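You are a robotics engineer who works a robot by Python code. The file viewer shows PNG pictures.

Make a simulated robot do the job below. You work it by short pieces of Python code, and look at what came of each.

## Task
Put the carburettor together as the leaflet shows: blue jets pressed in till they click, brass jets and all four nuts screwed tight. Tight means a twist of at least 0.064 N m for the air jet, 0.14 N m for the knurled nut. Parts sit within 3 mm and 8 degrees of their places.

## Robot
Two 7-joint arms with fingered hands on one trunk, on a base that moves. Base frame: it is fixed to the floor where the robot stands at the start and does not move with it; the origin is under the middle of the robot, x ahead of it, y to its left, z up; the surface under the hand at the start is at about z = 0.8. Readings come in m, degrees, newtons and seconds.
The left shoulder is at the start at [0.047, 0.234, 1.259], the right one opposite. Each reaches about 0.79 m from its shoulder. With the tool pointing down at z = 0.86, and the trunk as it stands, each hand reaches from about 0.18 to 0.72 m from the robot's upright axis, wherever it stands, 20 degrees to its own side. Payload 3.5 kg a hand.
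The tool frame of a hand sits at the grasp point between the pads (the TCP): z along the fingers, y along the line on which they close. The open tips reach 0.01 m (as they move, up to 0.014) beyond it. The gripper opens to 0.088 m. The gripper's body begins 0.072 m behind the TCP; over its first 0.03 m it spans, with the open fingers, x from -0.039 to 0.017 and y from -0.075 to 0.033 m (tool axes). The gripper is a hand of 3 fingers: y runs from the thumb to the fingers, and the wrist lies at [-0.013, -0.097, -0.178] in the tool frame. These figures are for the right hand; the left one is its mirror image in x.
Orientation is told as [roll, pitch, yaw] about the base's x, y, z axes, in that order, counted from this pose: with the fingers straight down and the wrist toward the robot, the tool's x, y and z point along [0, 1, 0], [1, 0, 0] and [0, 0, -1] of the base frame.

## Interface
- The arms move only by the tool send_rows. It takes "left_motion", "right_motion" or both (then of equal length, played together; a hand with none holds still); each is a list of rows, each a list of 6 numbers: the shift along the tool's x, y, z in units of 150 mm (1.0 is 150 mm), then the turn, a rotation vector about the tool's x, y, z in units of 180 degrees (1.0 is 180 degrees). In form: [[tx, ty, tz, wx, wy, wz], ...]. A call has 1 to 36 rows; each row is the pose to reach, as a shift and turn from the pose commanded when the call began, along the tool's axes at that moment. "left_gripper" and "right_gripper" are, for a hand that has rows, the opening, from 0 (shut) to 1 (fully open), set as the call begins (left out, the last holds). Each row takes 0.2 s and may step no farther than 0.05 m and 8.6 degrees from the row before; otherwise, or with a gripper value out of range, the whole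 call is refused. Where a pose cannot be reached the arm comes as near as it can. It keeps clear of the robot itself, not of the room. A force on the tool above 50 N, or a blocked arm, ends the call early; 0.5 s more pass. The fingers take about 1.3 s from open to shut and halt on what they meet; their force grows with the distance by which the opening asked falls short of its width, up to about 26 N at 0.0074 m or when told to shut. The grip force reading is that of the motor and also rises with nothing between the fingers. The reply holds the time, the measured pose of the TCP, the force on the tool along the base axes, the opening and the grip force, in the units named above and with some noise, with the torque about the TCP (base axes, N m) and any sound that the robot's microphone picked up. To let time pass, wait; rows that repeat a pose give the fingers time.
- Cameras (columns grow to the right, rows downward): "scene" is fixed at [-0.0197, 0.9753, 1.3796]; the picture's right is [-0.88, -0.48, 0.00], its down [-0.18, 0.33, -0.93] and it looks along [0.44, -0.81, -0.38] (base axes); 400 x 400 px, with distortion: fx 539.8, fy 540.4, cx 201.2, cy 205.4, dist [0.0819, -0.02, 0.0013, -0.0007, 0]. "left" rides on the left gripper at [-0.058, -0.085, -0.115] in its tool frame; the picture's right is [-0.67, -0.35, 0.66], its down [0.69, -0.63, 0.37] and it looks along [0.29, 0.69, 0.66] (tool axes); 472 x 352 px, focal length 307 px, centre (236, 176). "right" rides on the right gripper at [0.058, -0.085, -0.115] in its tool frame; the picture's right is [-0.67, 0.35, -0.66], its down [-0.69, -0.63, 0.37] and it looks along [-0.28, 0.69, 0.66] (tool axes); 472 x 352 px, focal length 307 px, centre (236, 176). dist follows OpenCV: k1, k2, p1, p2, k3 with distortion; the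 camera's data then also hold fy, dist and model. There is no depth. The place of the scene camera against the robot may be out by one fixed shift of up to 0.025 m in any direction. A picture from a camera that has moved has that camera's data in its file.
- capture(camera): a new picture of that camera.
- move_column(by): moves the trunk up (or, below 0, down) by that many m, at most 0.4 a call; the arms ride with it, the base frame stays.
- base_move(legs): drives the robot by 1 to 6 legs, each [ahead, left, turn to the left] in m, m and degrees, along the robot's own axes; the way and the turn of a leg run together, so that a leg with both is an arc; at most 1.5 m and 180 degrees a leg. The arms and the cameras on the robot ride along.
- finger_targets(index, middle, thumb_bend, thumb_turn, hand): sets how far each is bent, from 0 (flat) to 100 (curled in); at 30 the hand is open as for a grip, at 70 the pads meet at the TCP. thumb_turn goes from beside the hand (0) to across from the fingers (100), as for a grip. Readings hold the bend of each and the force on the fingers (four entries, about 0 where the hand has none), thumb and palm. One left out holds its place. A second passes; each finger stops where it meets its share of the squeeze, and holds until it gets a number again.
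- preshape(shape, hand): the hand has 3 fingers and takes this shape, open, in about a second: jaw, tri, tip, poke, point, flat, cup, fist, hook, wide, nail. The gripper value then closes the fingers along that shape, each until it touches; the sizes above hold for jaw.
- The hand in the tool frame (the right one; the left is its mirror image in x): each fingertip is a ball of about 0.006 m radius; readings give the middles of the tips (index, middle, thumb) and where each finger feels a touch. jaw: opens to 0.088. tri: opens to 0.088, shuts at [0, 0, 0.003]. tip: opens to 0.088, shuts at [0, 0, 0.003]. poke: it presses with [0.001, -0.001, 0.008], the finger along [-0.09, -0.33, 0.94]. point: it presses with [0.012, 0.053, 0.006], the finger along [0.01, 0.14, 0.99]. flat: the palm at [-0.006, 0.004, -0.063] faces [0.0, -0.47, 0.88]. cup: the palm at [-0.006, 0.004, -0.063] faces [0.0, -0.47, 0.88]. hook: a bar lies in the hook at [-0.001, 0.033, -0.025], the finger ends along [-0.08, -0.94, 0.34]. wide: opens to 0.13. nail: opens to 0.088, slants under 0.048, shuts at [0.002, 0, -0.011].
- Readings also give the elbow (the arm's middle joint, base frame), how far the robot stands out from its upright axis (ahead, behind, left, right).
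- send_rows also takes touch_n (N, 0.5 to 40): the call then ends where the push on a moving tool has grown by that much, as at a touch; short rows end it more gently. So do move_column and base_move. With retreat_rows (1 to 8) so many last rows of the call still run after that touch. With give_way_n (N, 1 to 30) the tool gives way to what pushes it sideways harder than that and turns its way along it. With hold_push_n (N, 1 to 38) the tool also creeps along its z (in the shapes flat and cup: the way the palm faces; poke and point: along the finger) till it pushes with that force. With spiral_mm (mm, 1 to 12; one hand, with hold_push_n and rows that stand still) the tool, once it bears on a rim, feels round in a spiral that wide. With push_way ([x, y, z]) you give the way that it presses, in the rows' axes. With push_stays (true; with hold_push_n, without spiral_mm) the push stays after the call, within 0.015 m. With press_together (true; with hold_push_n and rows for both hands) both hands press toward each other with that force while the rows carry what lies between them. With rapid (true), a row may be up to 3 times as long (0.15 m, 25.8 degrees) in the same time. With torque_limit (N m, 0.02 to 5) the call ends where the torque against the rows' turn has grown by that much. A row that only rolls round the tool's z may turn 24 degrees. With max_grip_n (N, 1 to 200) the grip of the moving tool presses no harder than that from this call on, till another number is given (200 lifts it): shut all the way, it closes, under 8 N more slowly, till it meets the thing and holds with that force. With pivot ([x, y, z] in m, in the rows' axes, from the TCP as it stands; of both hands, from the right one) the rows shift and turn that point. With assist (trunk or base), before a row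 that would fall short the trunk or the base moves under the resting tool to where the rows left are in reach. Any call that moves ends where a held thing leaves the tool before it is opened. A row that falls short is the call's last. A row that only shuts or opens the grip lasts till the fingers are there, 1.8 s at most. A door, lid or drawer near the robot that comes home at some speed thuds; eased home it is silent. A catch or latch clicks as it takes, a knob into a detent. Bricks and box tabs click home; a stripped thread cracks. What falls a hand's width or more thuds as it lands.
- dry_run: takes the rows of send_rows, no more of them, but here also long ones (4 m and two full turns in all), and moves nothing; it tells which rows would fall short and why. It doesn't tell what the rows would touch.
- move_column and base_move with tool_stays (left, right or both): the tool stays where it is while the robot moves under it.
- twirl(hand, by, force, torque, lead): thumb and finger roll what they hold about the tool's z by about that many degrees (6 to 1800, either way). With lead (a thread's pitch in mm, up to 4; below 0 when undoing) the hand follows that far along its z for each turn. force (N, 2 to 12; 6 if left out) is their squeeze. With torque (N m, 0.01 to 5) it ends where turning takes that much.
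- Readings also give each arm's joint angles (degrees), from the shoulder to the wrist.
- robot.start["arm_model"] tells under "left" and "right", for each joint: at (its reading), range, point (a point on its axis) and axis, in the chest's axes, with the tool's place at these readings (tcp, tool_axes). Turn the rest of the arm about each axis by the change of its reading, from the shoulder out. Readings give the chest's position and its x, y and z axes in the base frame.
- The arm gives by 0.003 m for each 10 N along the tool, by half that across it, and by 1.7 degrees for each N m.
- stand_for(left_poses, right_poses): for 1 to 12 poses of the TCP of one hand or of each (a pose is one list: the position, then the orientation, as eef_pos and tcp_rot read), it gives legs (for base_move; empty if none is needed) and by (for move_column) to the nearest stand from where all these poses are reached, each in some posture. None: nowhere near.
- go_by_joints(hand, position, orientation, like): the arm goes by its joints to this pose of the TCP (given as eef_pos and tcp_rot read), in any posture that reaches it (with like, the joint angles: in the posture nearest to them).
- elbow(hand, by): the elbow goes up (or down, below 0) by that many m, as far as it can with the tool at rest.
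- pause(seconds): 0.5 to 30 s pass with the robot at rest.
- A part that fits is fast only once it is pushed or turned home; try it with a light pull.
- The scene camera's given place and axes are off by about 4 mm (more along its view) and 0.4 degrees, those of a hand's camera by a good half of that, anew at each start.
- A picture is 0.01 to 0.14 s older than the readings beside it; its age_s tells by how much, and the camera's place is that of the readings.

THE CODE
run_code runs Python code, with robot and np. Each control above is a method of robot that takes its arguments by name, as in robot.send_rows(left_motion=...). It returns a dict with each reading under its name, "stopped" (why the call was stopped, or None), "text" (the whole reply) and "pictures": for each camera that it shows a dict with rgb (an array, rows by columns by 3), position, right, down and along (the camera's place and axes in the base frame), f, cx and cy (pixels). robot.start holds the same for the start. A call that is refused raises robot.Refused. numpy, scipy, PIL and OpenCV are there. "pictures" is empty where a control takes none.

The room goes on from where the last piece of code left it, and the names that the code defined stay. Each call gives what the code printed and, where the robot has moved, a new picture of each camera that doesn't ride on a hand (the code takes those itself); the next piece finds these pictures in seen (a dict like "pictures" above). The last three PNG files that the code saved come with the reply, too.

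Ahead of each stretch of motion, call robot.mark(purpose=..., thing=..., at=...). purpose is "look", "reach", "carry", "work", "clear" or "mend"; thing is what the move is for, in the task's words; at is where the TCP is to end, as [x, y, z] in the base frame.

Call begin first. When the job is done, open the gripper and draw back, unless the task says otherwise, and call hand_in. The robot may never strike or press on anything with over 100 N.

Request:
begin()

```text
The code runs in /workdir/runs/start0.
time: 0.0
left_eef_pos: [0.4841, 0.0079, 1.1777]
left_tcp_rot: [0.0, 0.1, 0.1]
left_contact_force: [0.0, 0.8, 0.5]
left_moment: [0.0, 0.0, -0.04]
left_opening: 0.0877
left_gripper_force: 0.0
left_shape: jaw
left_bend: [30.0, 30.0, 30.0, 97.0]
left_finger forces: [0.0, 0.1, 0.0, 0.0, 0.0, 0.0]
left_fingertips: [[-0.0048, 0.0496, 0.002], [0.0089, 0.0501, 0.0034], [-0.0004, -0.0496, 0.0008]]
left_joint angles: [94.4, 37.3, -62.0, 102.7, 102.3, -118.2, 120.7]
left_elbow: [0.3397, 0.299, 1.2997]
right_eef_pos: [0.3298, -0.3875, 1.0923]
right_tcp_rot: [0.1, 0.2, 0.0]
right_contact_force: [-0.9, -0.1, -0.6]
right_moment: [0.0, 0.01, 0.0]
right_opening: 0.0873
right_gripper_force: 0.1
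right_shape: jaw
right_bend: [30.0, 30.0, 30.0, 97.0]
right_finger forces: [0.0, 0.1, 0.1, 0.0, 0.0, 0.0]
right_fingertips: [[0.0055, 0.0494, 0.0021], [-0.0094, 0.0497, 0.0031], [-0.0004, -0.0498, 0.0009]]
right_joint angles: [8.3, 146.8, -33.8, 139.2, 54.1, -9.0, 86.8]
right_elbow: [0.0401, -0.4182, 1.4861]
trunk travel left (down, up): [-0.316, 0.138]
robot x, y, heading: [-0.0011, 0.0021, -0.2]
stands out: [0.549, 0.23, 0.355, 0.492]
chest position: [-0.0121, -0.0021, 1.2417]
chest axes: [[0.9985, 0.0001, -0.0542], [0.0, 1.0, 0.0011], [0.0542, -0.0011, 0.9985]]
at 0 s; pictures: scene
```

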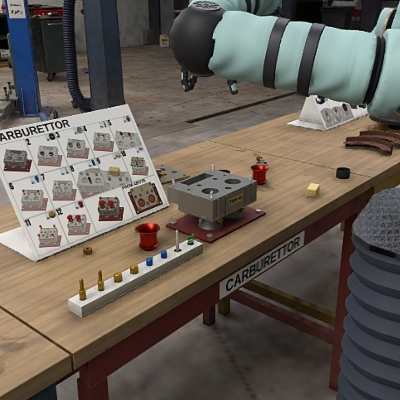

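```python
from PIL import Image
import cv2, json
print(robot.start.keys())
for c in ['scene','left','right']:
    r=robot.capture(camera=c)
    p=r['pictures'][c]
    print(c,{k:v for k,v in p.items() if k!='rgb'})
    im=Image.fromarray(p['rgb'])
    im=im.resize((im.width*3,im.height*3),Image.LANCZOS)
    im.save(f'{c}.png')
print(robot.start['arm_model'])
print([m for m in dir(robot) if not m.startswith('_')])
```

```text
dict_keys(['stopped', 'text', 'time', 'left_eef_pos', 'left_tcp_rot', 'left_contact_force', 'left_moment', 'left_opening', 'left_gripper_force', 'left_shape', 'left_bend', 'left_finger forces', 'left_fingertips', 'left_joint angles', 'left_elbow', 'right_eef_pos', 'right_tcp_rot', 'right_contact_force', 'right_moment', 'right_opening', 'right_gripper_force', 'right_shape', 'right_bend', 'right_finger forces', 'right_fingertips', 'right_joint angles', 'right_elbow', 'trunk travel left (down, up)', 'robot x, y, heading', 'stands out', 'chest position', 'chest axes', 'pictures', 'arm_model'])
scene {'position': array([-0.0197,  0.9753,  1.3796]), 'right': array([-0.8776, -0.4793,  0.    ]), 'down': array([-0.1815,  0.3324, -0.9255]), 'along': array([ 0.4436, -0.8122, -0.3787]), 'f': 539.8, 'cx': 201.2, 'cy': 205.4, 'fy': 540.4, 'dist': array([ 0.0819, -0.02  ,  0.0013, -0.0007,  0.    ]), 'model': 'radial', 'age_s': 0.106}
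left {'position': array([ 0.4001, -0.0496,  1.2933]), 'right': array([-0.3479, -0.6701, -0.6558]), 'down': array([-0.6315,  0.6845, -0.3645]), 'along': array([ 0.693 ,  0.2872, -0.6612]), 'f': 307.3, 'cx': 236.0, 'cy': 176.0, 'age_s': 0.103}
right {'position': array([ 0.2444, -0.3302,  1.2066]), 'right': array([ 0.3491, -0.6695,  0.6556]), 'down': array([-0.6286, -0.6862, -0.3659]), 'along': array([ 0.695 , -0.2843, -0.6604]), 'f': 307.3, 'cx': 236.0, 'cy': 176.0, 'age_s': 0.12}
{'left': {'at': [94.39, 37.33, -61.98, 102.67, 102.33, -118.2, 120.71], 'range': [[-66.0, 170.0], [-23.0, 147.0], [-147.0, 147.0], [2.0, 144.0], [-164.0, 164.0], [-164.0, 164.0], [-172.0, 172.0]], 'point': [[0.0375, 0.1743, 0.0009], [0.0574, 0.2354, 0.0214], [0.1419, 0.2632, 0.0369], [0.3469, 0.3011, 0.0797], [0.3799, 0.214, 0.1027], [0.3906, 0.0232, 0.1383], [0.4261, 0.0232, 0.0962]], 'axis': [[0.0005, -0.9557, -0.2945], [-0.0784, -0.2936, 0.9527], [-0.9358, -0.3079, -0.1719], [0.2307, -0.1659, -0.9588], [-0.055, 0.9816, -0.1831], [-0.892, 0.4413, -0.0982], [-0.6447, 0.0004, 0.7645]], 'slides': [False, False, False, False, False, False, False], 'tcp': [0.4971, 0.0104, -0.0339], 'tool_axes': [[-0.001, 1.0, -0.0014], [0.9985, 0.001, 0.0548], [0.0548, -0.0013, -0.9985]]}, 'right': {'at': [8.32, 146.77, -33.83, 139.22, 54.13, -9.04, 86.81], 'range': [[-66.0, 170.0], [-23.0, 147.0], [-147.0, 147.0], [2.0, 144.0], [-164.0, 164.0], [-164.0, 164.0], [-172.0, 172.0]], 'point': [[0.0375, -0.1717, 0.0013], [0.0404, -0.239, 0.0016], [0.0319, -0.2886, 0.0766], [0.0377, -0.4167, 0.2464], [0.1146, -0.4241, 0.1895], [0.2407, -0.3977, 0.0439], [0.2761, -0.3977, 0.0019]], 'axis': [[-0.0006, -0.955, 0.2965], [-0.9892, -0.0429, -0.1401], [-0.0939, -0.549, 0.8305], [0.4573, 0.7172, 0.5258], [0.6487, 0.1355, -0.7489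], [0.9834, -0.0479, 0.1752], [0.6448, -0.0001, -0.7643]], 'slides': [False, False, False, False, False, False, False], 'tcp': [0.3472, -0.3851, -0.1283], 'tool_axes': [[-0.0003, 1.0, -0.0003], [0.9985, 0.0003, 0.055], [0.055, -0.0003, -0.9985]]}}
['Refused', 'start']
at 0 s; pictures: scene.png, left.png, right.png
```

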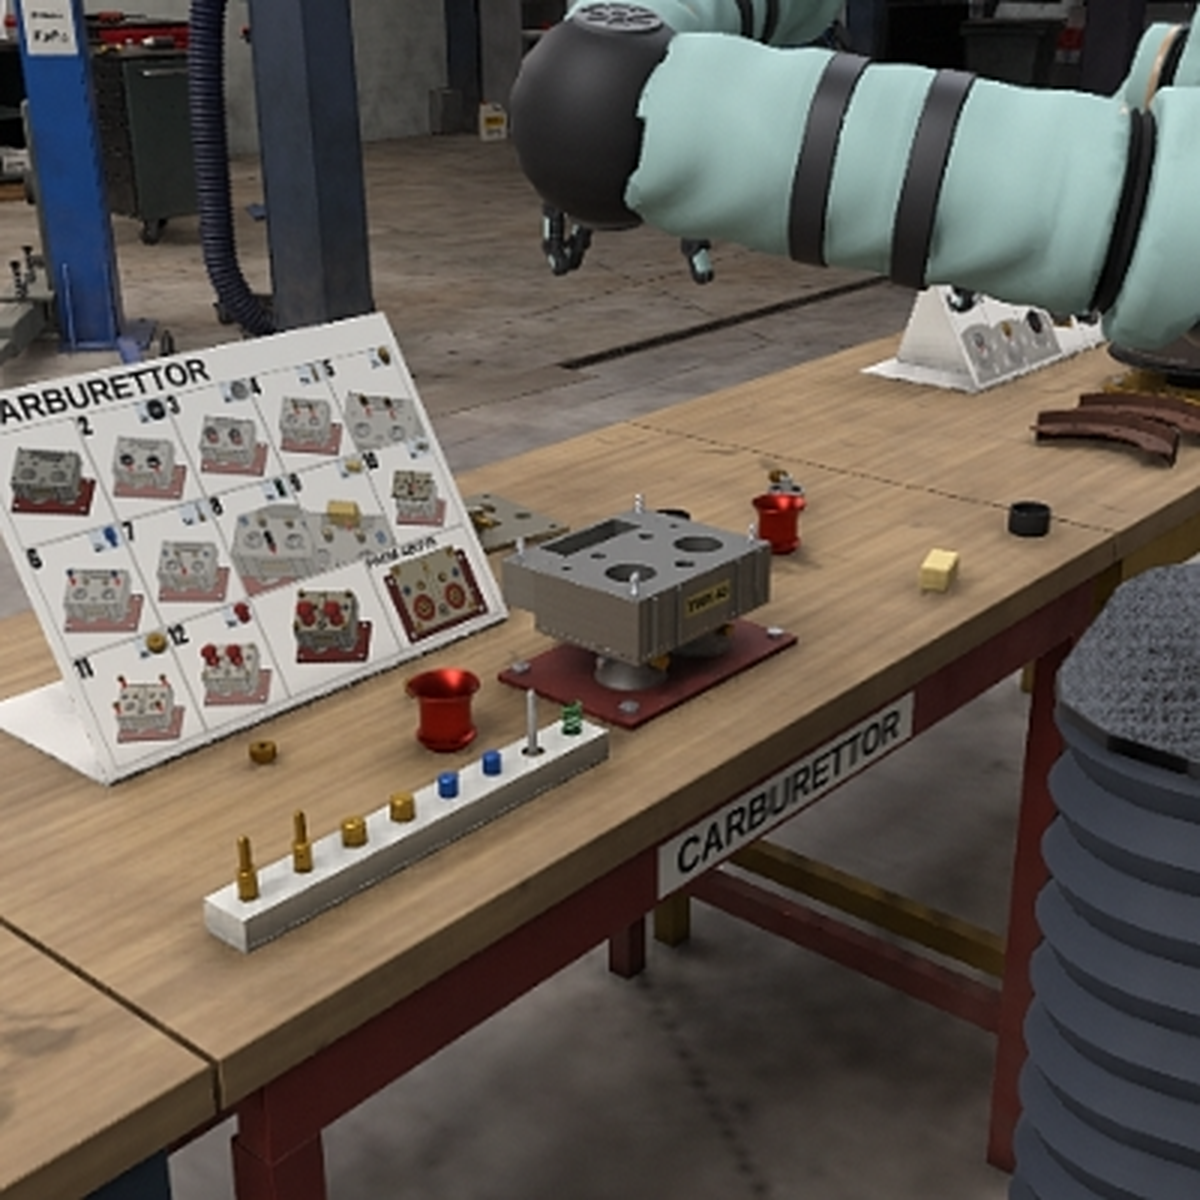

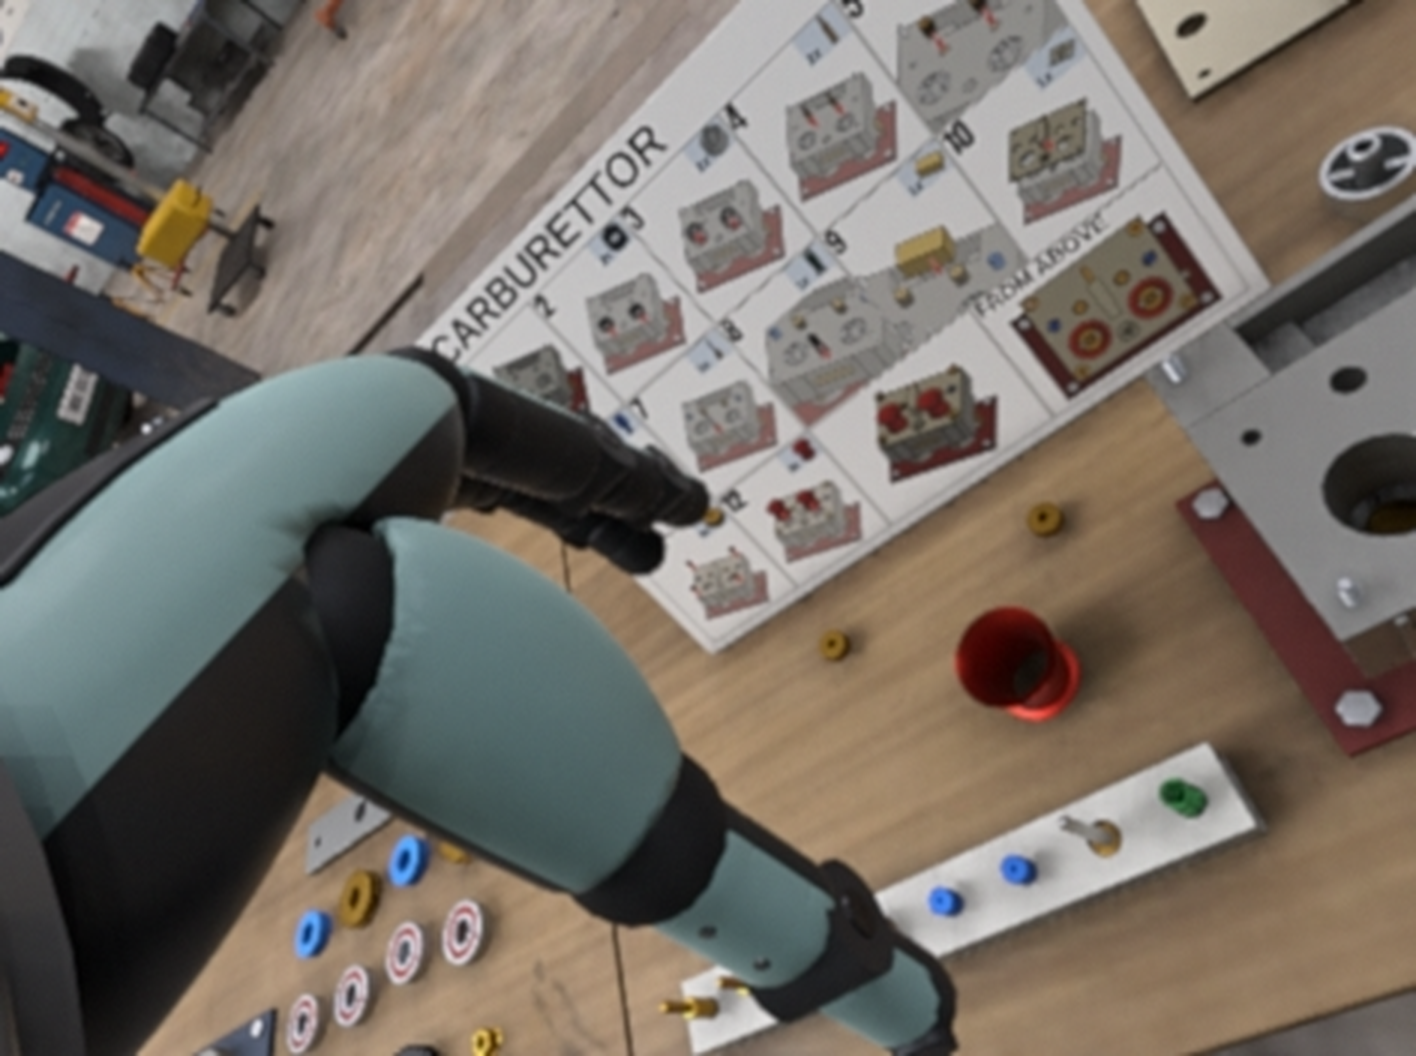

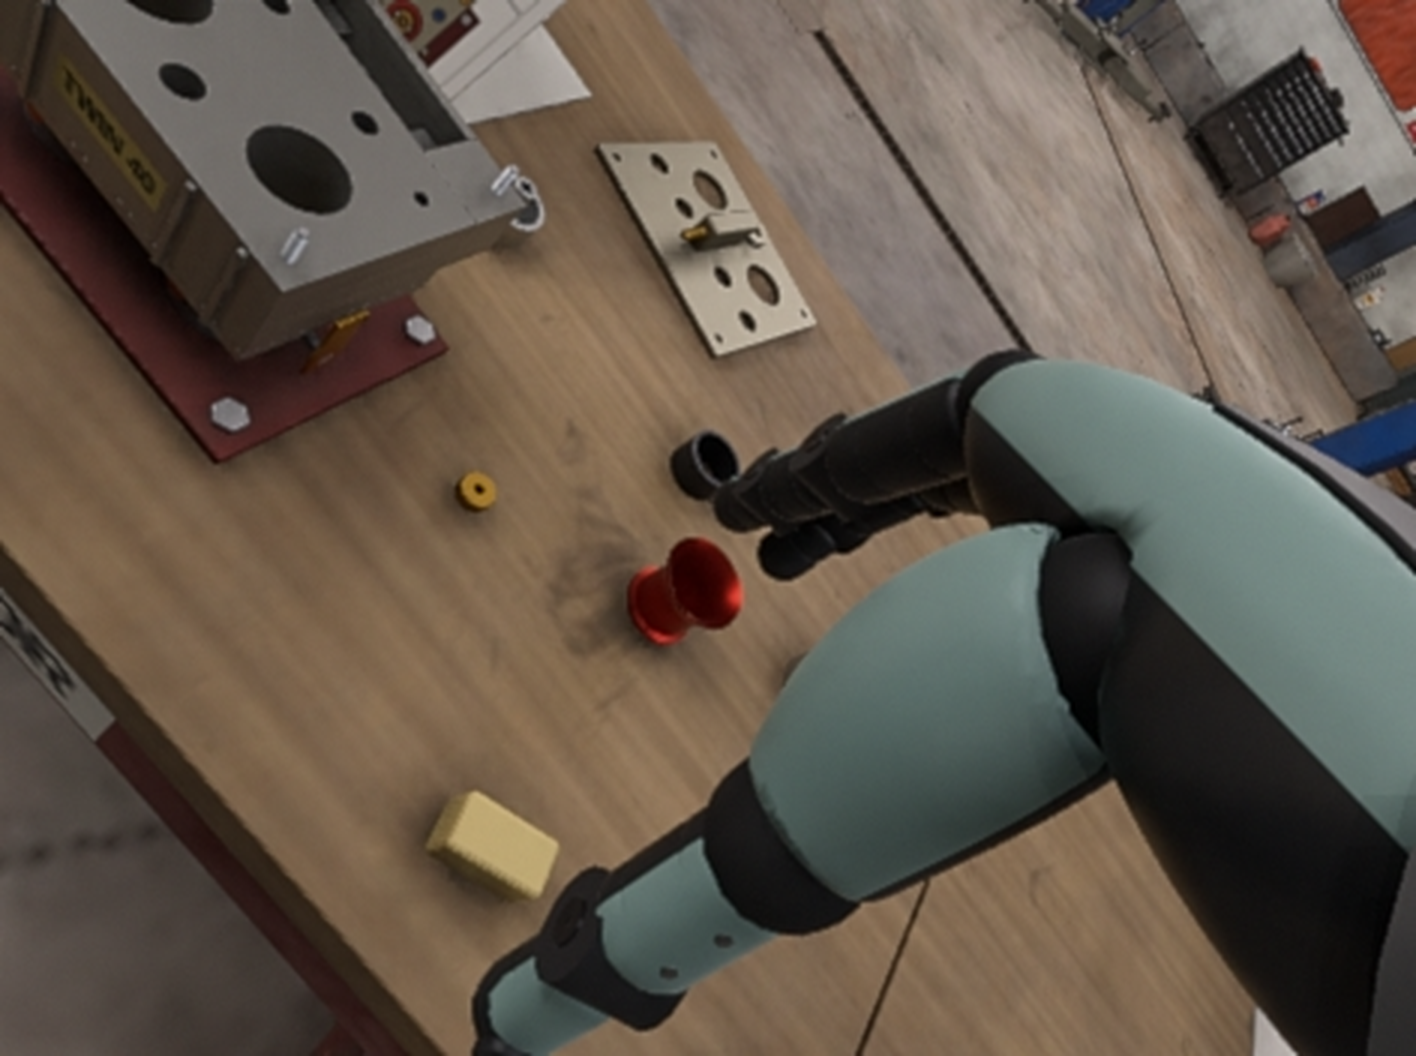

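```python
import numpy as np, pickle
from scipy.spatial.transform import Rotation as Rot
def cap(c,n=1):
    acc=None
    for i in range(n):
        p=robot.capture(camera=c)['pictures'][c]
        acc=p['rgb'].astype(float) if acc is None else acc+p['rgb']
    p=dict(p); p['rgb']=np.clip(acc/n,0,255).astype(np.uint8); p['flt']=acc/n
    return p
def show(p,name,box=None,s=3,grid=False):
    a=p['rgb'] if isinstance(p,dict) else p
    if box is None: box=(0,0,a.shape[1],a.shape[0])
    x0,y0,x1,y1=box
    im=cv2.resize(a[y0:y1,x0:x1],None,fx=s,fy=s,interpolation=cv2.INTER_CUBIC)
    im=np.ascontiguousarray(im)
    if grid:
        st=grid if grid is not True else 20
        for x in range((x0//st+1)*st,x1,st):
            X=int((x-x0+0.5)*s); cv2.line(im,(X,0),(X,12),(255,255,0),1); cv2.putText(im,str(x),(X+2,22),0,0.4,(255,255,0),1)
            for y in range((y0//st+1)*st,y1,st):
                cv2.circle(im,(X,int((y-y0+0.5)*s)),1,(0,255,255),-1)
        for y in range((y0//st+1)*st,y1,st):
            Y=int((y-y0+0.5)*s); cv2.line(im,(0,Y),(12,Y),(255,255,0),1); cv2.putText(im,str(y),(14,Y+4),0,0.4,(255,255,0),1)
    Image.fromarray(im).save(name)
def ray(p,u,v):
    if 'dist' in p:
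        K=np.array([[p['f'],0,p['cx']],[0,p['fy'],p['cy']],[0,0,1]])
        x,y=cv2.undistortPoints(np.array([[[u,v]]],float),K,np.array(p['dist']))[0,0]
    else: x,y=(u-p['cx'])/p['f'],(v-p['cy'])/p['f']
    d=p['right']*x+p['down']*y+p['along']
    return np.array(p['position']),d/np.linalg.norm(d)
def onz(p,u,v,z):
    o,d=ray(p,u,v); return o+d*(z-o[2])/d[2]
def proj(p,X):
    X=np.atleast_2d(X)-p['position']
    x,y,z=X@p['right'],X@p['down'],X@p['along']
    x=x/z;y=y/z
    if 'dist' in p:
        k1,k2,p1,p2,k3=p['dist']; r2=x*x+y*y; k=1+k1*r2+k2*r2*r2+k3*r2**3
        x,y=x*k+2*p1*x*y+p2*(r2+2*x*x), y*k+p1*(r2+2*y*y)+2*p2*x*y
        return np.stack([x*p['f']+p['cx'],y*p['fy']+p['cy']],-1)
    return np.stack([x*p['f']+p['cx'],y*p['f']+p['cy']],-1)
def tri(obs):
    A=np.zeros((3,3));b=np.zeros(3)
    for p,u,v in obs:
        o,d=ray(p,u,v); M=np.eye(3)-np.outer(d,d); A+=M;b+=M@o
    X=np.linalg.solve(A,b)
    return X,[np.round(proj(p,X)[0]-[u,v],1) for p,u,v in obs]
S0=cap('scene',12);L0=cap('left',12);R0=cap('right',12)
show(S0,'a.png',(0,95,180,270),7,grid=20)
show(L0,'b.png',(130,0,430,230),5,grid=20)
show(S0,'c.png',(140,140,370,260),6,grid=20)
```

```text
at 0 s; pictures: a.png, b.png, c.png
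```

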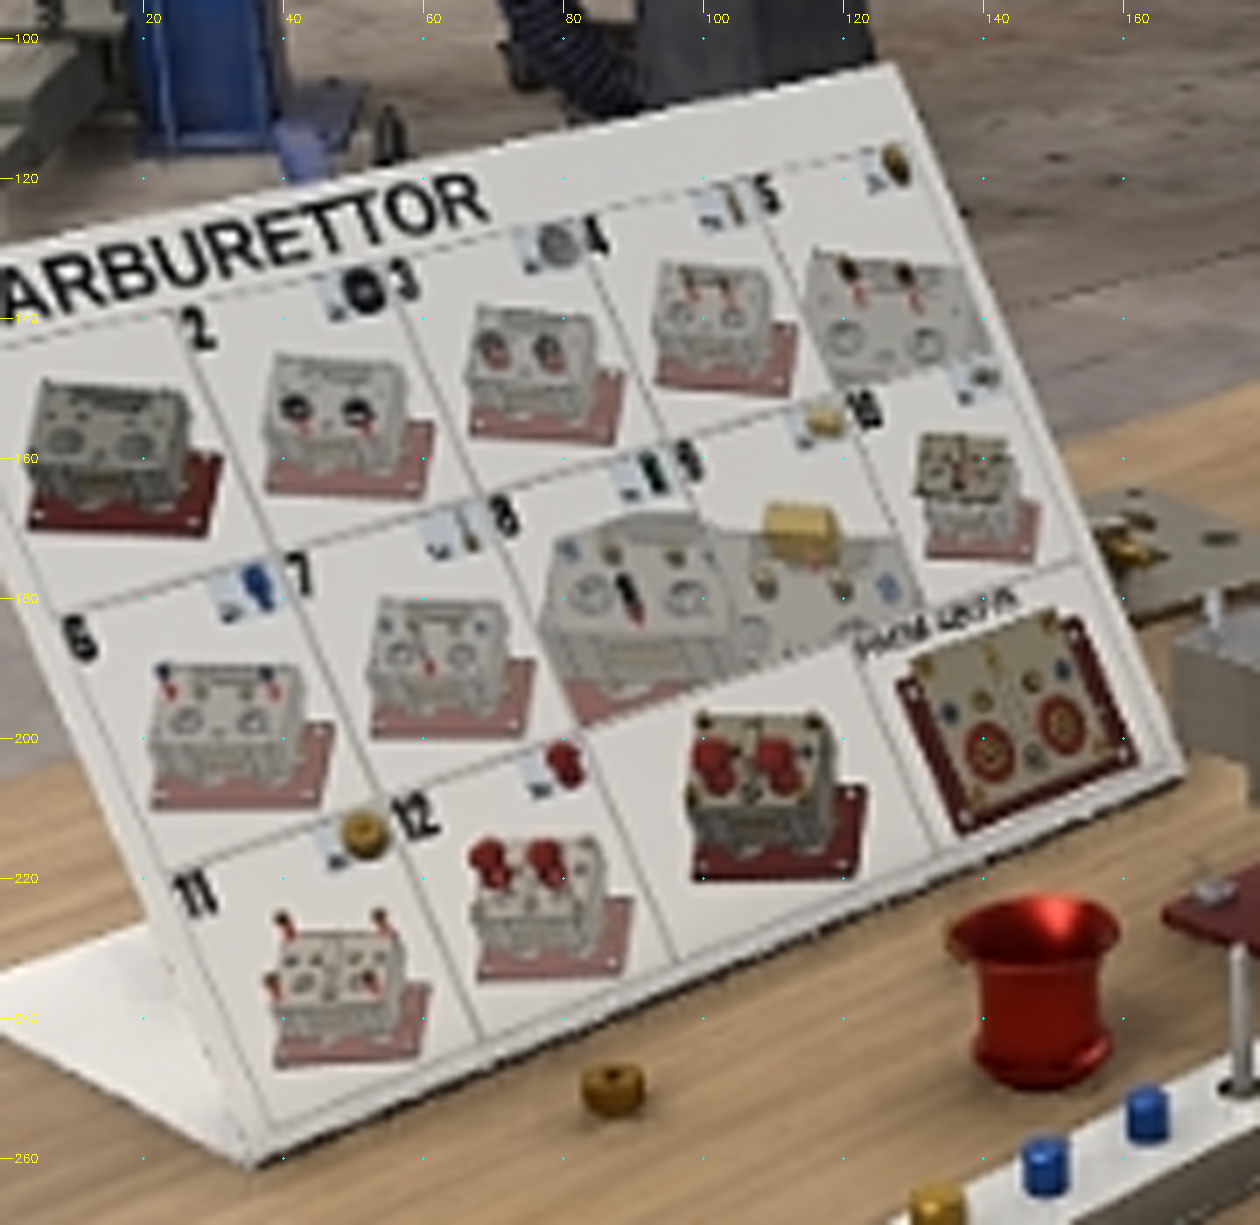

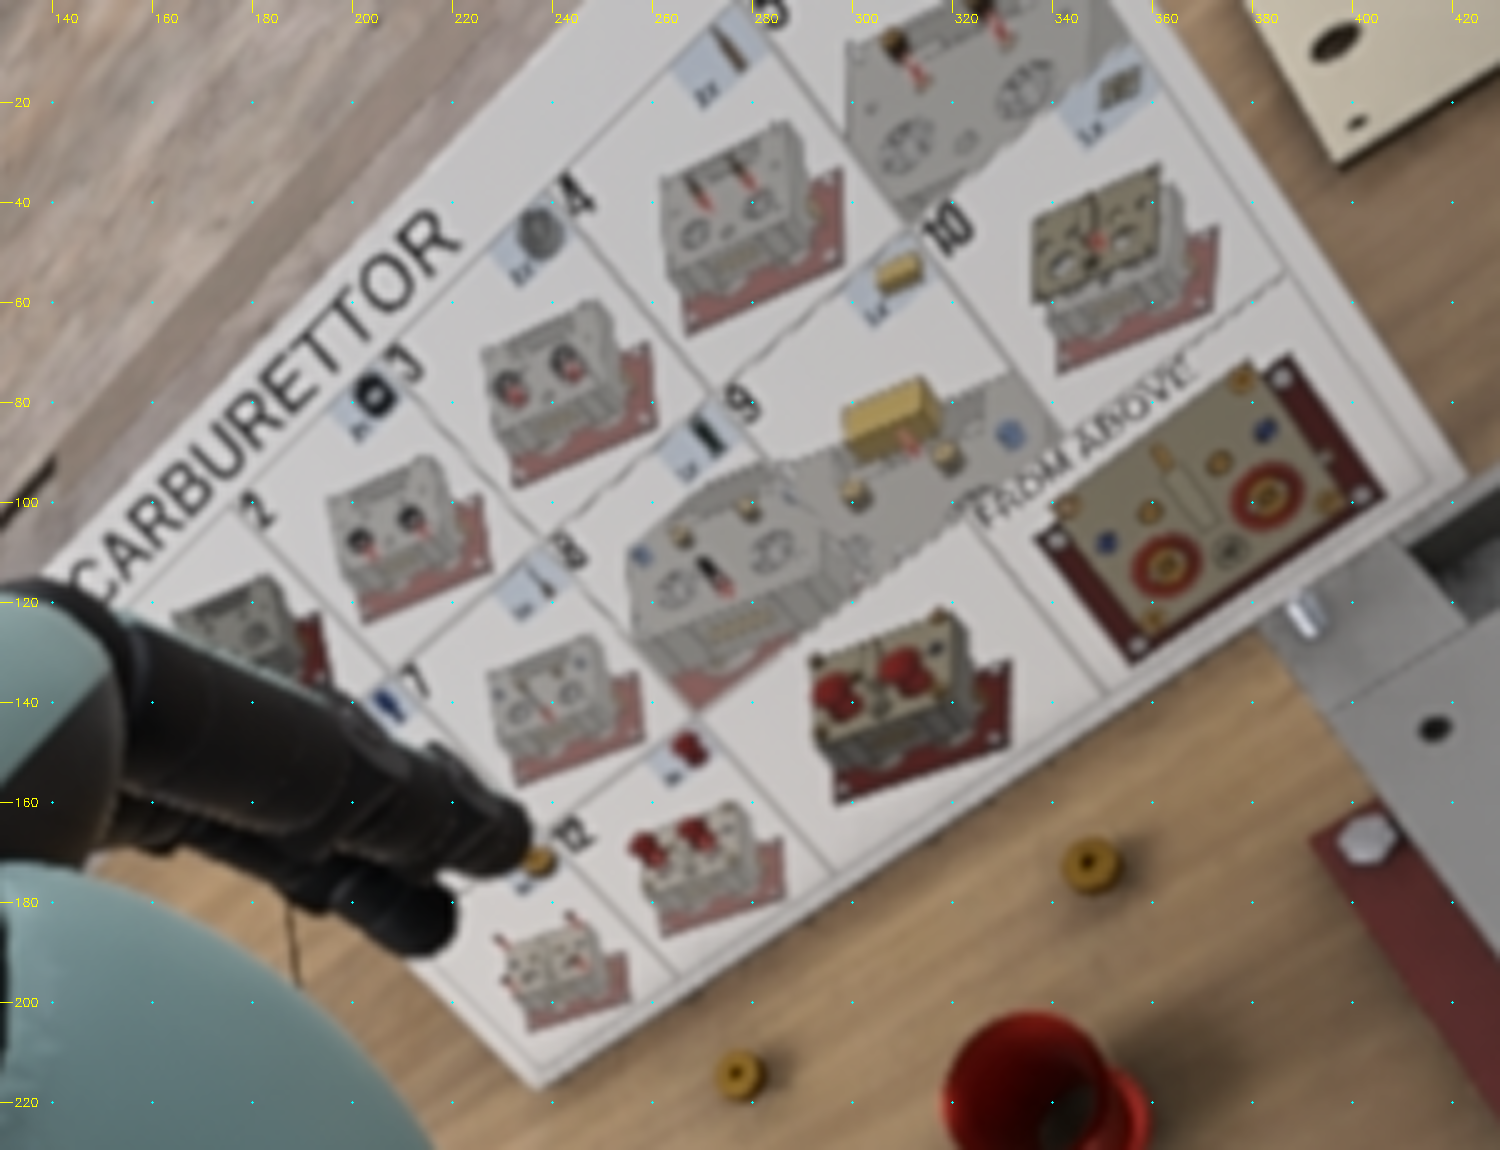

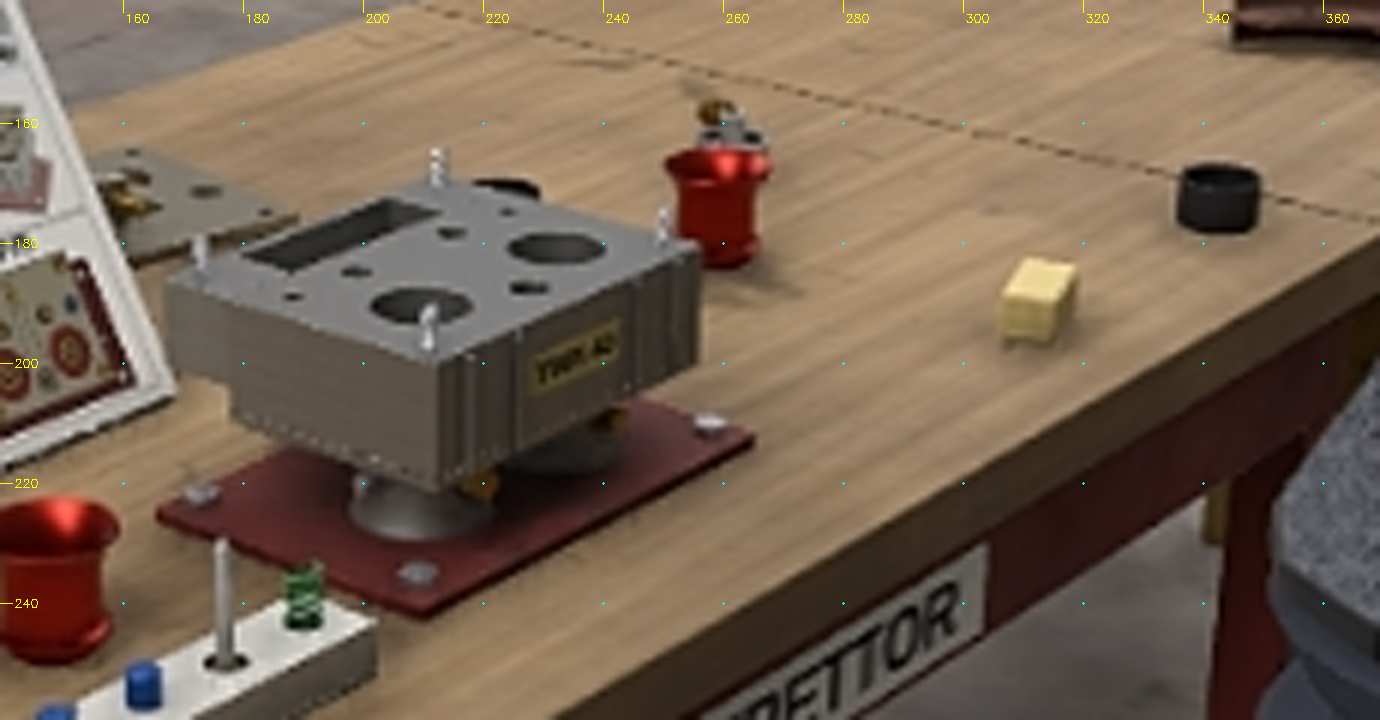

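```python
show(L0,'a.png',(272,0,472,352),4,grid=20)
show(R0,'b.png',(0,0,290,180),5,grid=20)
show(S0,'c.png',(55,205,225,325),8,grid=10)
```

```text
at 0 s; pictures: a.png, b.png, c.png
```

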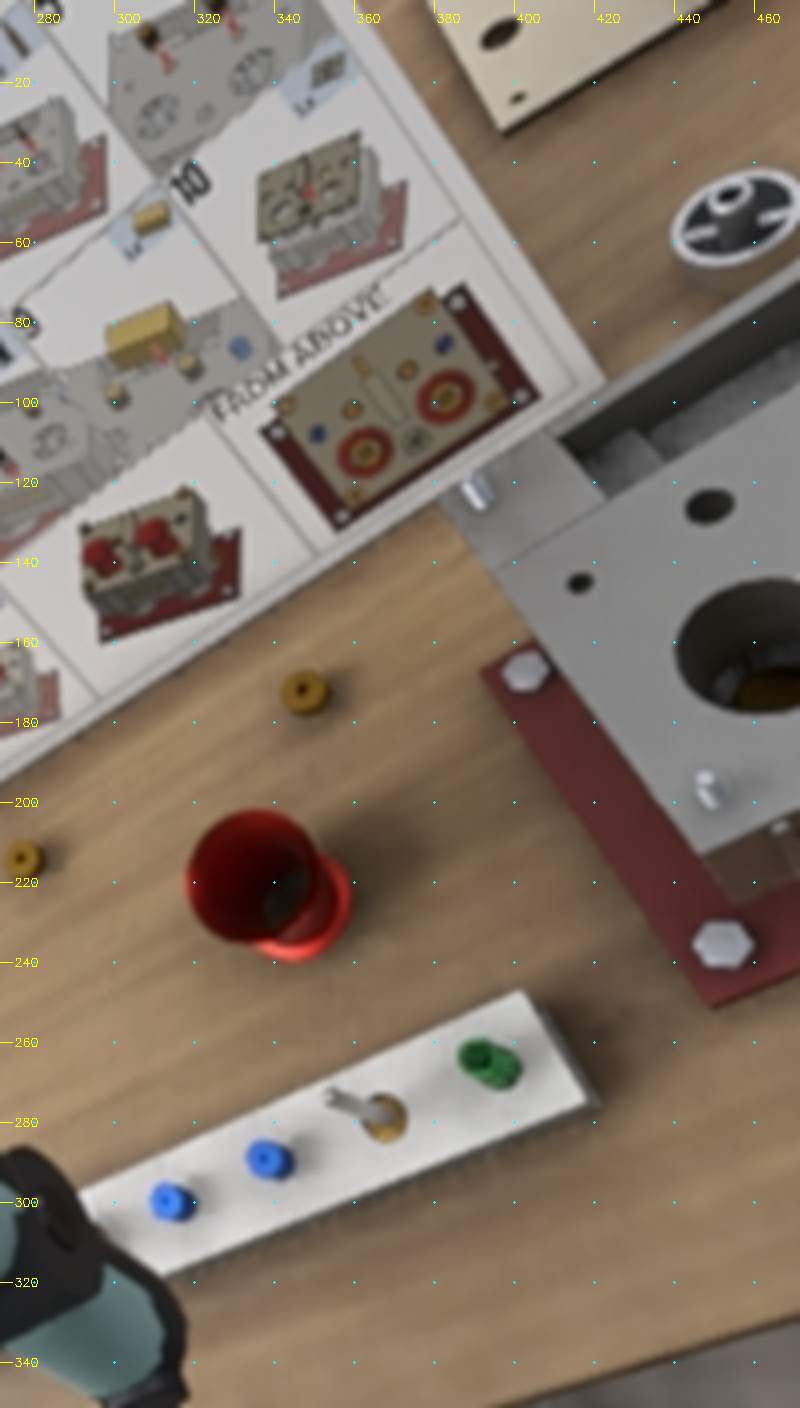

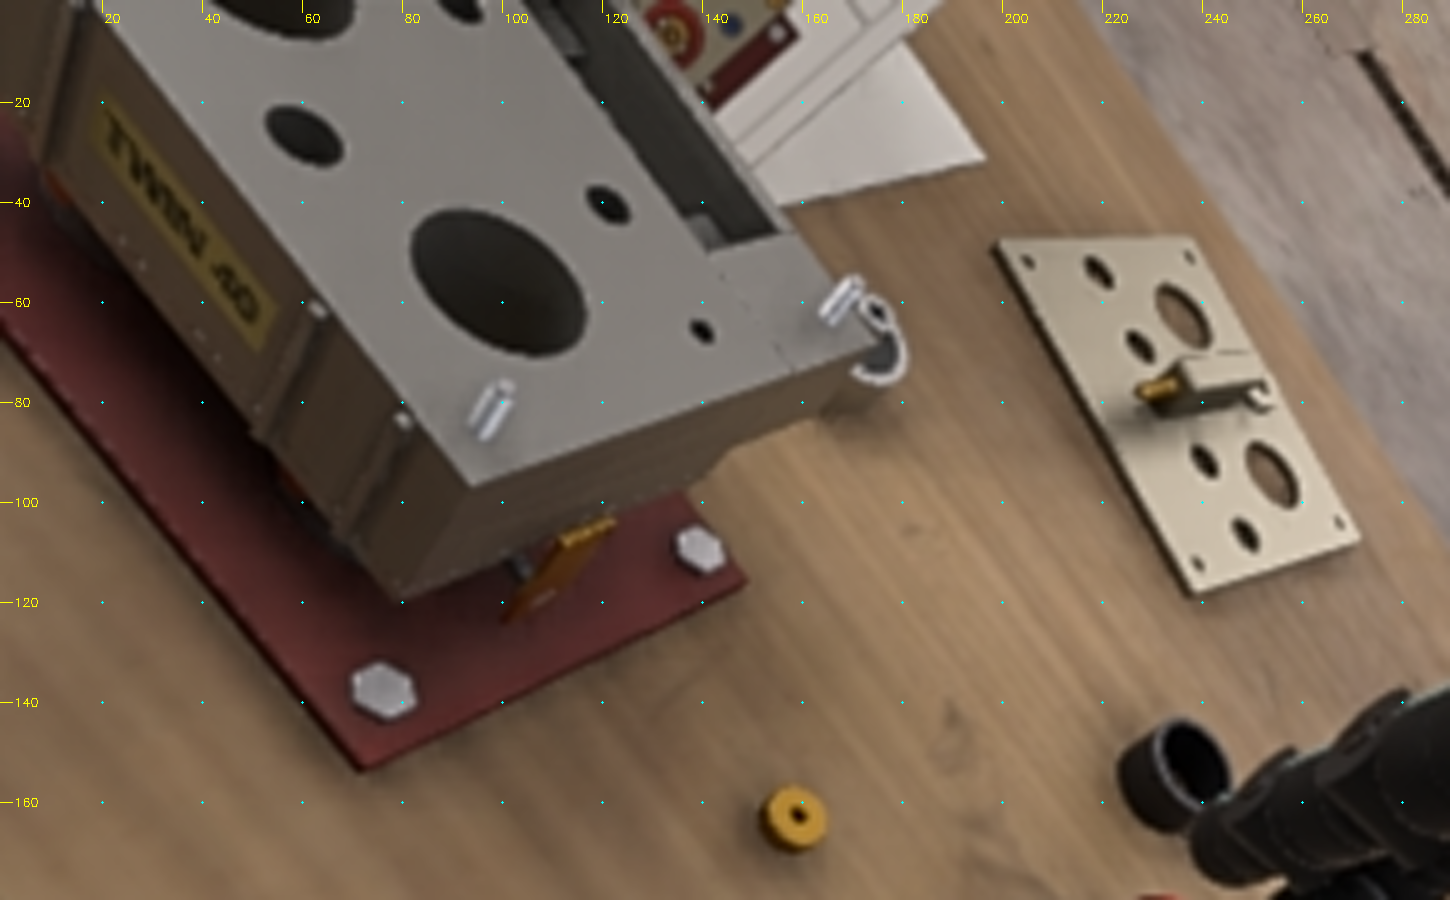

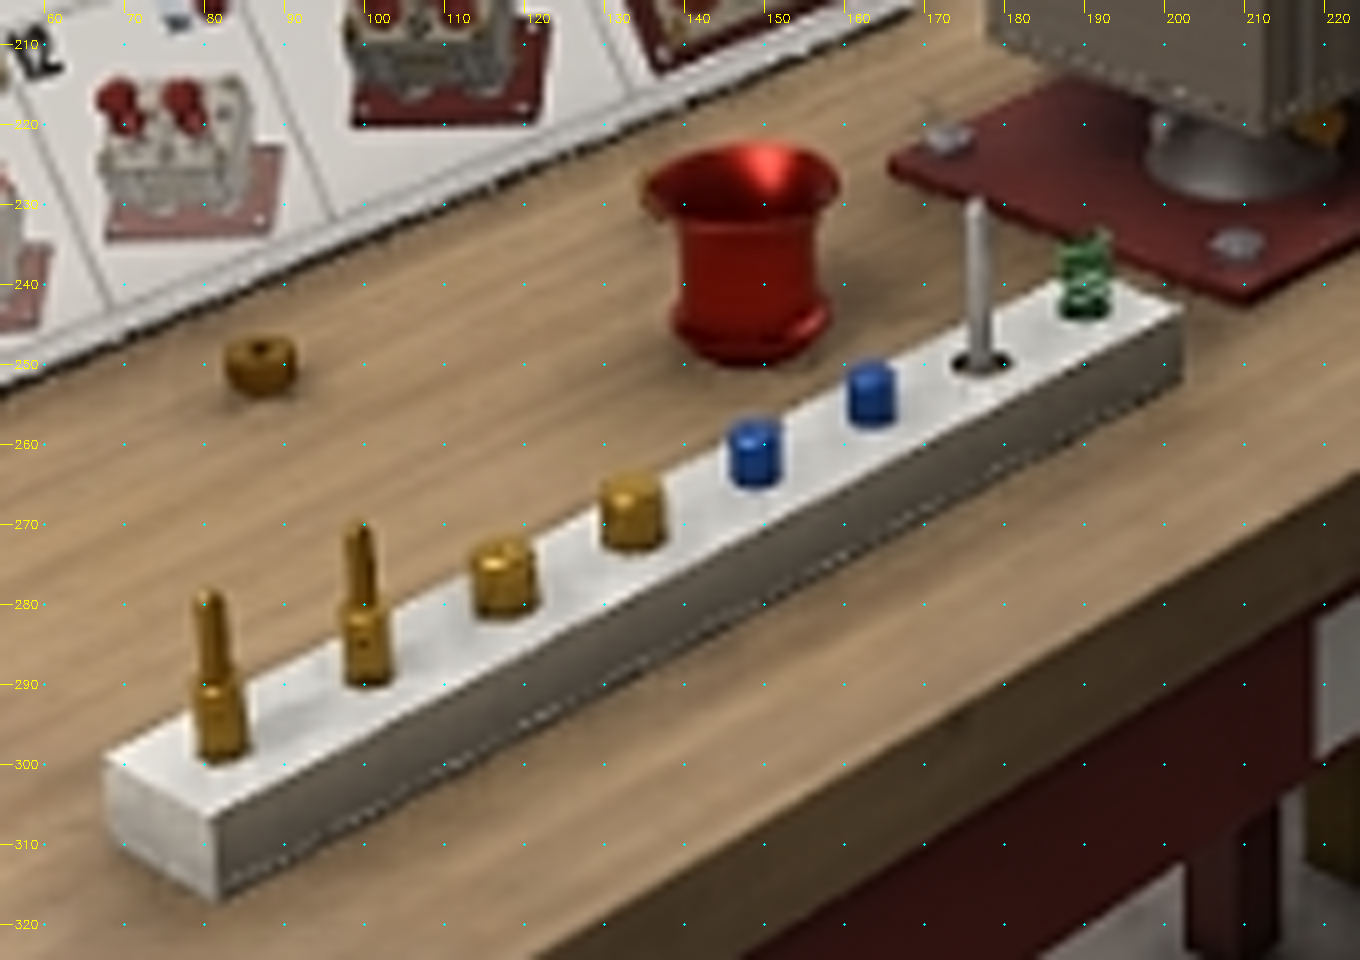

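```python
np.set_printoptions(precision=4,suppress=True,linewidth=160)
F={'ventA':[(L0,454,48.3),(R0,175,62)],'covc':[(L0,397.5,32),(R0,199,47.5)],'covh':[(L0,400.7,24),(R0,205.3,52)],'covh2':[(L0,396.5,8),(R0,219.3,54.2)],
'studFL':[(L0,389,119.5),(S0,173,179)],'studNL':[(L0,448,194.5),(S0,211,190.5)],'idleL':[(L0,416.5,145.2),(S0,188.3,189)],'wellL':[(L0,448.7,126),(S0,198.7,184.8)],
'boltNL':[(L0,452,235.5),(S0,209,234.8)],'boltFL':[(L0,402.5,167.3),(S0,172.8,221.5)],'piston':[(L0,354.5,273.5),(S0,176.3,229.5)],'nut':[(L0,276.7,214),(S0,87,248)],
'rackc':[(L0,402,247.3),(S0,190,238.5)],'rackc2':[(L0,418,274.5),(S0,202.3,243)],
'boreR':[(R0,99,56),(S0,232.2,181)],'pump':[(R0,60.5,26.7),(S0,227.6,187.5)],'wellR':[(R0,121.3,40.5),(S0,214.6,178.3)],'idleR':[(R0,140,66),(S0,224,174.8)],
'studNR':[(R0,100.5,76.5),(S0,250,174)],'studFR':[(R0,171,55.5),(S0,212.3,164.3)],'boltNR':[(R0,76.3,137.7),(S0,257.7,210)],'trumpR':[(R0,234.5,194),(S0,259,166.8)],'float':[(R0,167,281),(S0,312.7,186)]}
for k,o in F.items(): print(k,*tri(o))
```

```text
ventA [ 0.7332 -0.2717  0.8344] [array([0.1, 0.2]), array([ 0.2, -0.1])]
covc [ 0.8686 -0.2737  0.8074] [array([0.1, 0.2]), array([ 0.2, -0.1])]
covh [ 0.8786 -0.2893  0.806 ] [array([0.1, 0.4]), array([ 0.3, -0.1])]
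covh2 [ 0.917  -0.3131  0.8069] [array([0.1, 0.4]), array([ 0.3, -0.1])]
studFL [ 0.6566 -0.1181  0.925 ] [array([-1.3, -0.6]), array([0.6, 0.4])]
studNL [ 0.5358 -0.0927  0.925 ] [array([-1.1, -0.5]), array([0.4, 0.1])]
idleL [ 0.6121 -0.1162  0.9073] [array([-0.7, -0.3]), array([0.3, 0.2])]
wellL [ 0.6037 -0.1546  0.9077] [array([-0.8, -0.3]), array([0.3, 0.1])]
boltNL [ 0.5296 -0.0699  0.8198] [array([ 0., -0.]), array([0., 0.])]
boltFL [ 0.6463 -0.0942  0.8203] [array([-0.3, -0.2]), array([0.2, 0.1])]
piston [0.5463 0.0503 0.8782] [array([-1.2, -0.8]), array([0.7, 0.3])]
nut [0.744  0.1214 0.8165] [array([-0.7, -0.5]), array([0.6, 0.5])]
rackc [ 0.5511 -0.0143  0.8287] [array([0.4, 0.2]), array([-0.2, -0.1])]
rackc2 [ 0.5133 -0.0059  0.8293] [array([0., 0.]), array([0., 0.])]
boreR [ 0.5413 -0.2241  0.9047] [array([ 1.7, -1.9]), array([0.8, 0.9])]
pump [ 0.5314 -0.1766  0.904 ] [array([ 1.8, -2. ]), array([0.8, 0.9])]
wellR [ 0.591  -0.2204  0.9047] [array([ 1.6, -1.8]), array([0.7, 1. ])]
idleR [ 0.5828 -0.2594  0.9042] [array([ 1.5, -1.6]), array([0.7, 0.9])]
studNR [ 0.5029 -0.2498  0.9226] [array([ 1.8, -2. ]), array([0.8, 0.9])]
studFR [ 0.6264 -0.2748  0.9221] [array([ 1.6, -1.7]), array([0.6, 1. ])]
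boltNR [ 0.4862 -0.2694  0.8191] [array([ 0.8, -0.9]), array([0.4, 0.3])]
trumpR [ 0.5788 -0.4929  0.8608] [array([ 0.9, -1. ]), array([0.5, 0.5])]
float [ 0.4041 -0.4766  0.836 ] [array([ 0. , -0.1]), array([ 0., -0.])]
at 0 s; pictures: none, as the robot has not moved
```

```python
def ortho(p,z,xr,yr,res):
    xs=np.arange(xr[1],xr[0],-res); ys=np.arange(yr[1],yr[0],-res)
    Y,X=np.meshgrid(ys,xs)
    P=np.stack([X.ravel(),Y.ravel(),np.full(X.size,z)],-1)
    uv=proj(p,P).astype(np.float32)
    front=((P-p['position'])@p['along'])>0.02
    uv[~front]=-100
    return cv2.remap(p['rgb'],uv[:,0].reshape(X.shape),uv[:,1].reshape(X.shape),cv2.INTER_CUBIC)
def oshow(p,z,xr,yr,res,name,st=0.05):
    im=np.ascontiguousarray(ortho(p,z,xr,yr,res)) if isinstance(p,dict) else p
    for x in np.arange(np.ceil(xr[0]/st)*st,xr[1],st):
        r=int(round((xr[1]-x)/res)); cv2.putText(im,f'{x:.3f}',(0,r),0,0.4,(255,255,0),1)
        for y in np.arange(np.ceil(yr[0]/st)*st,yr[1],st):
            c=int(round((yr[1]-y)/res)); cv2.drawMarker(im,(c,r),(0,255,255),0,5,1)
    for y in np.arange(np.ceil(yr[0]/st)*st,yr[1],st):
        c=int(round((yr[1]-y)/res)); cv2.putText(im,f'{y:.3f}',(c-18,12),0,0.4,(255,255,0),1)
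    Image.fromarray(im).save(name)
for p,n in [(L0,'a.png'),(R0,'b.png'),(S0,'c.png')]:
    oshow(p,0.803,(0.25,1.15),(-0.9,0.5),0.001,n,0.1)
```

```text
at 0 s; pictures: a.png, b.png, c.png
```

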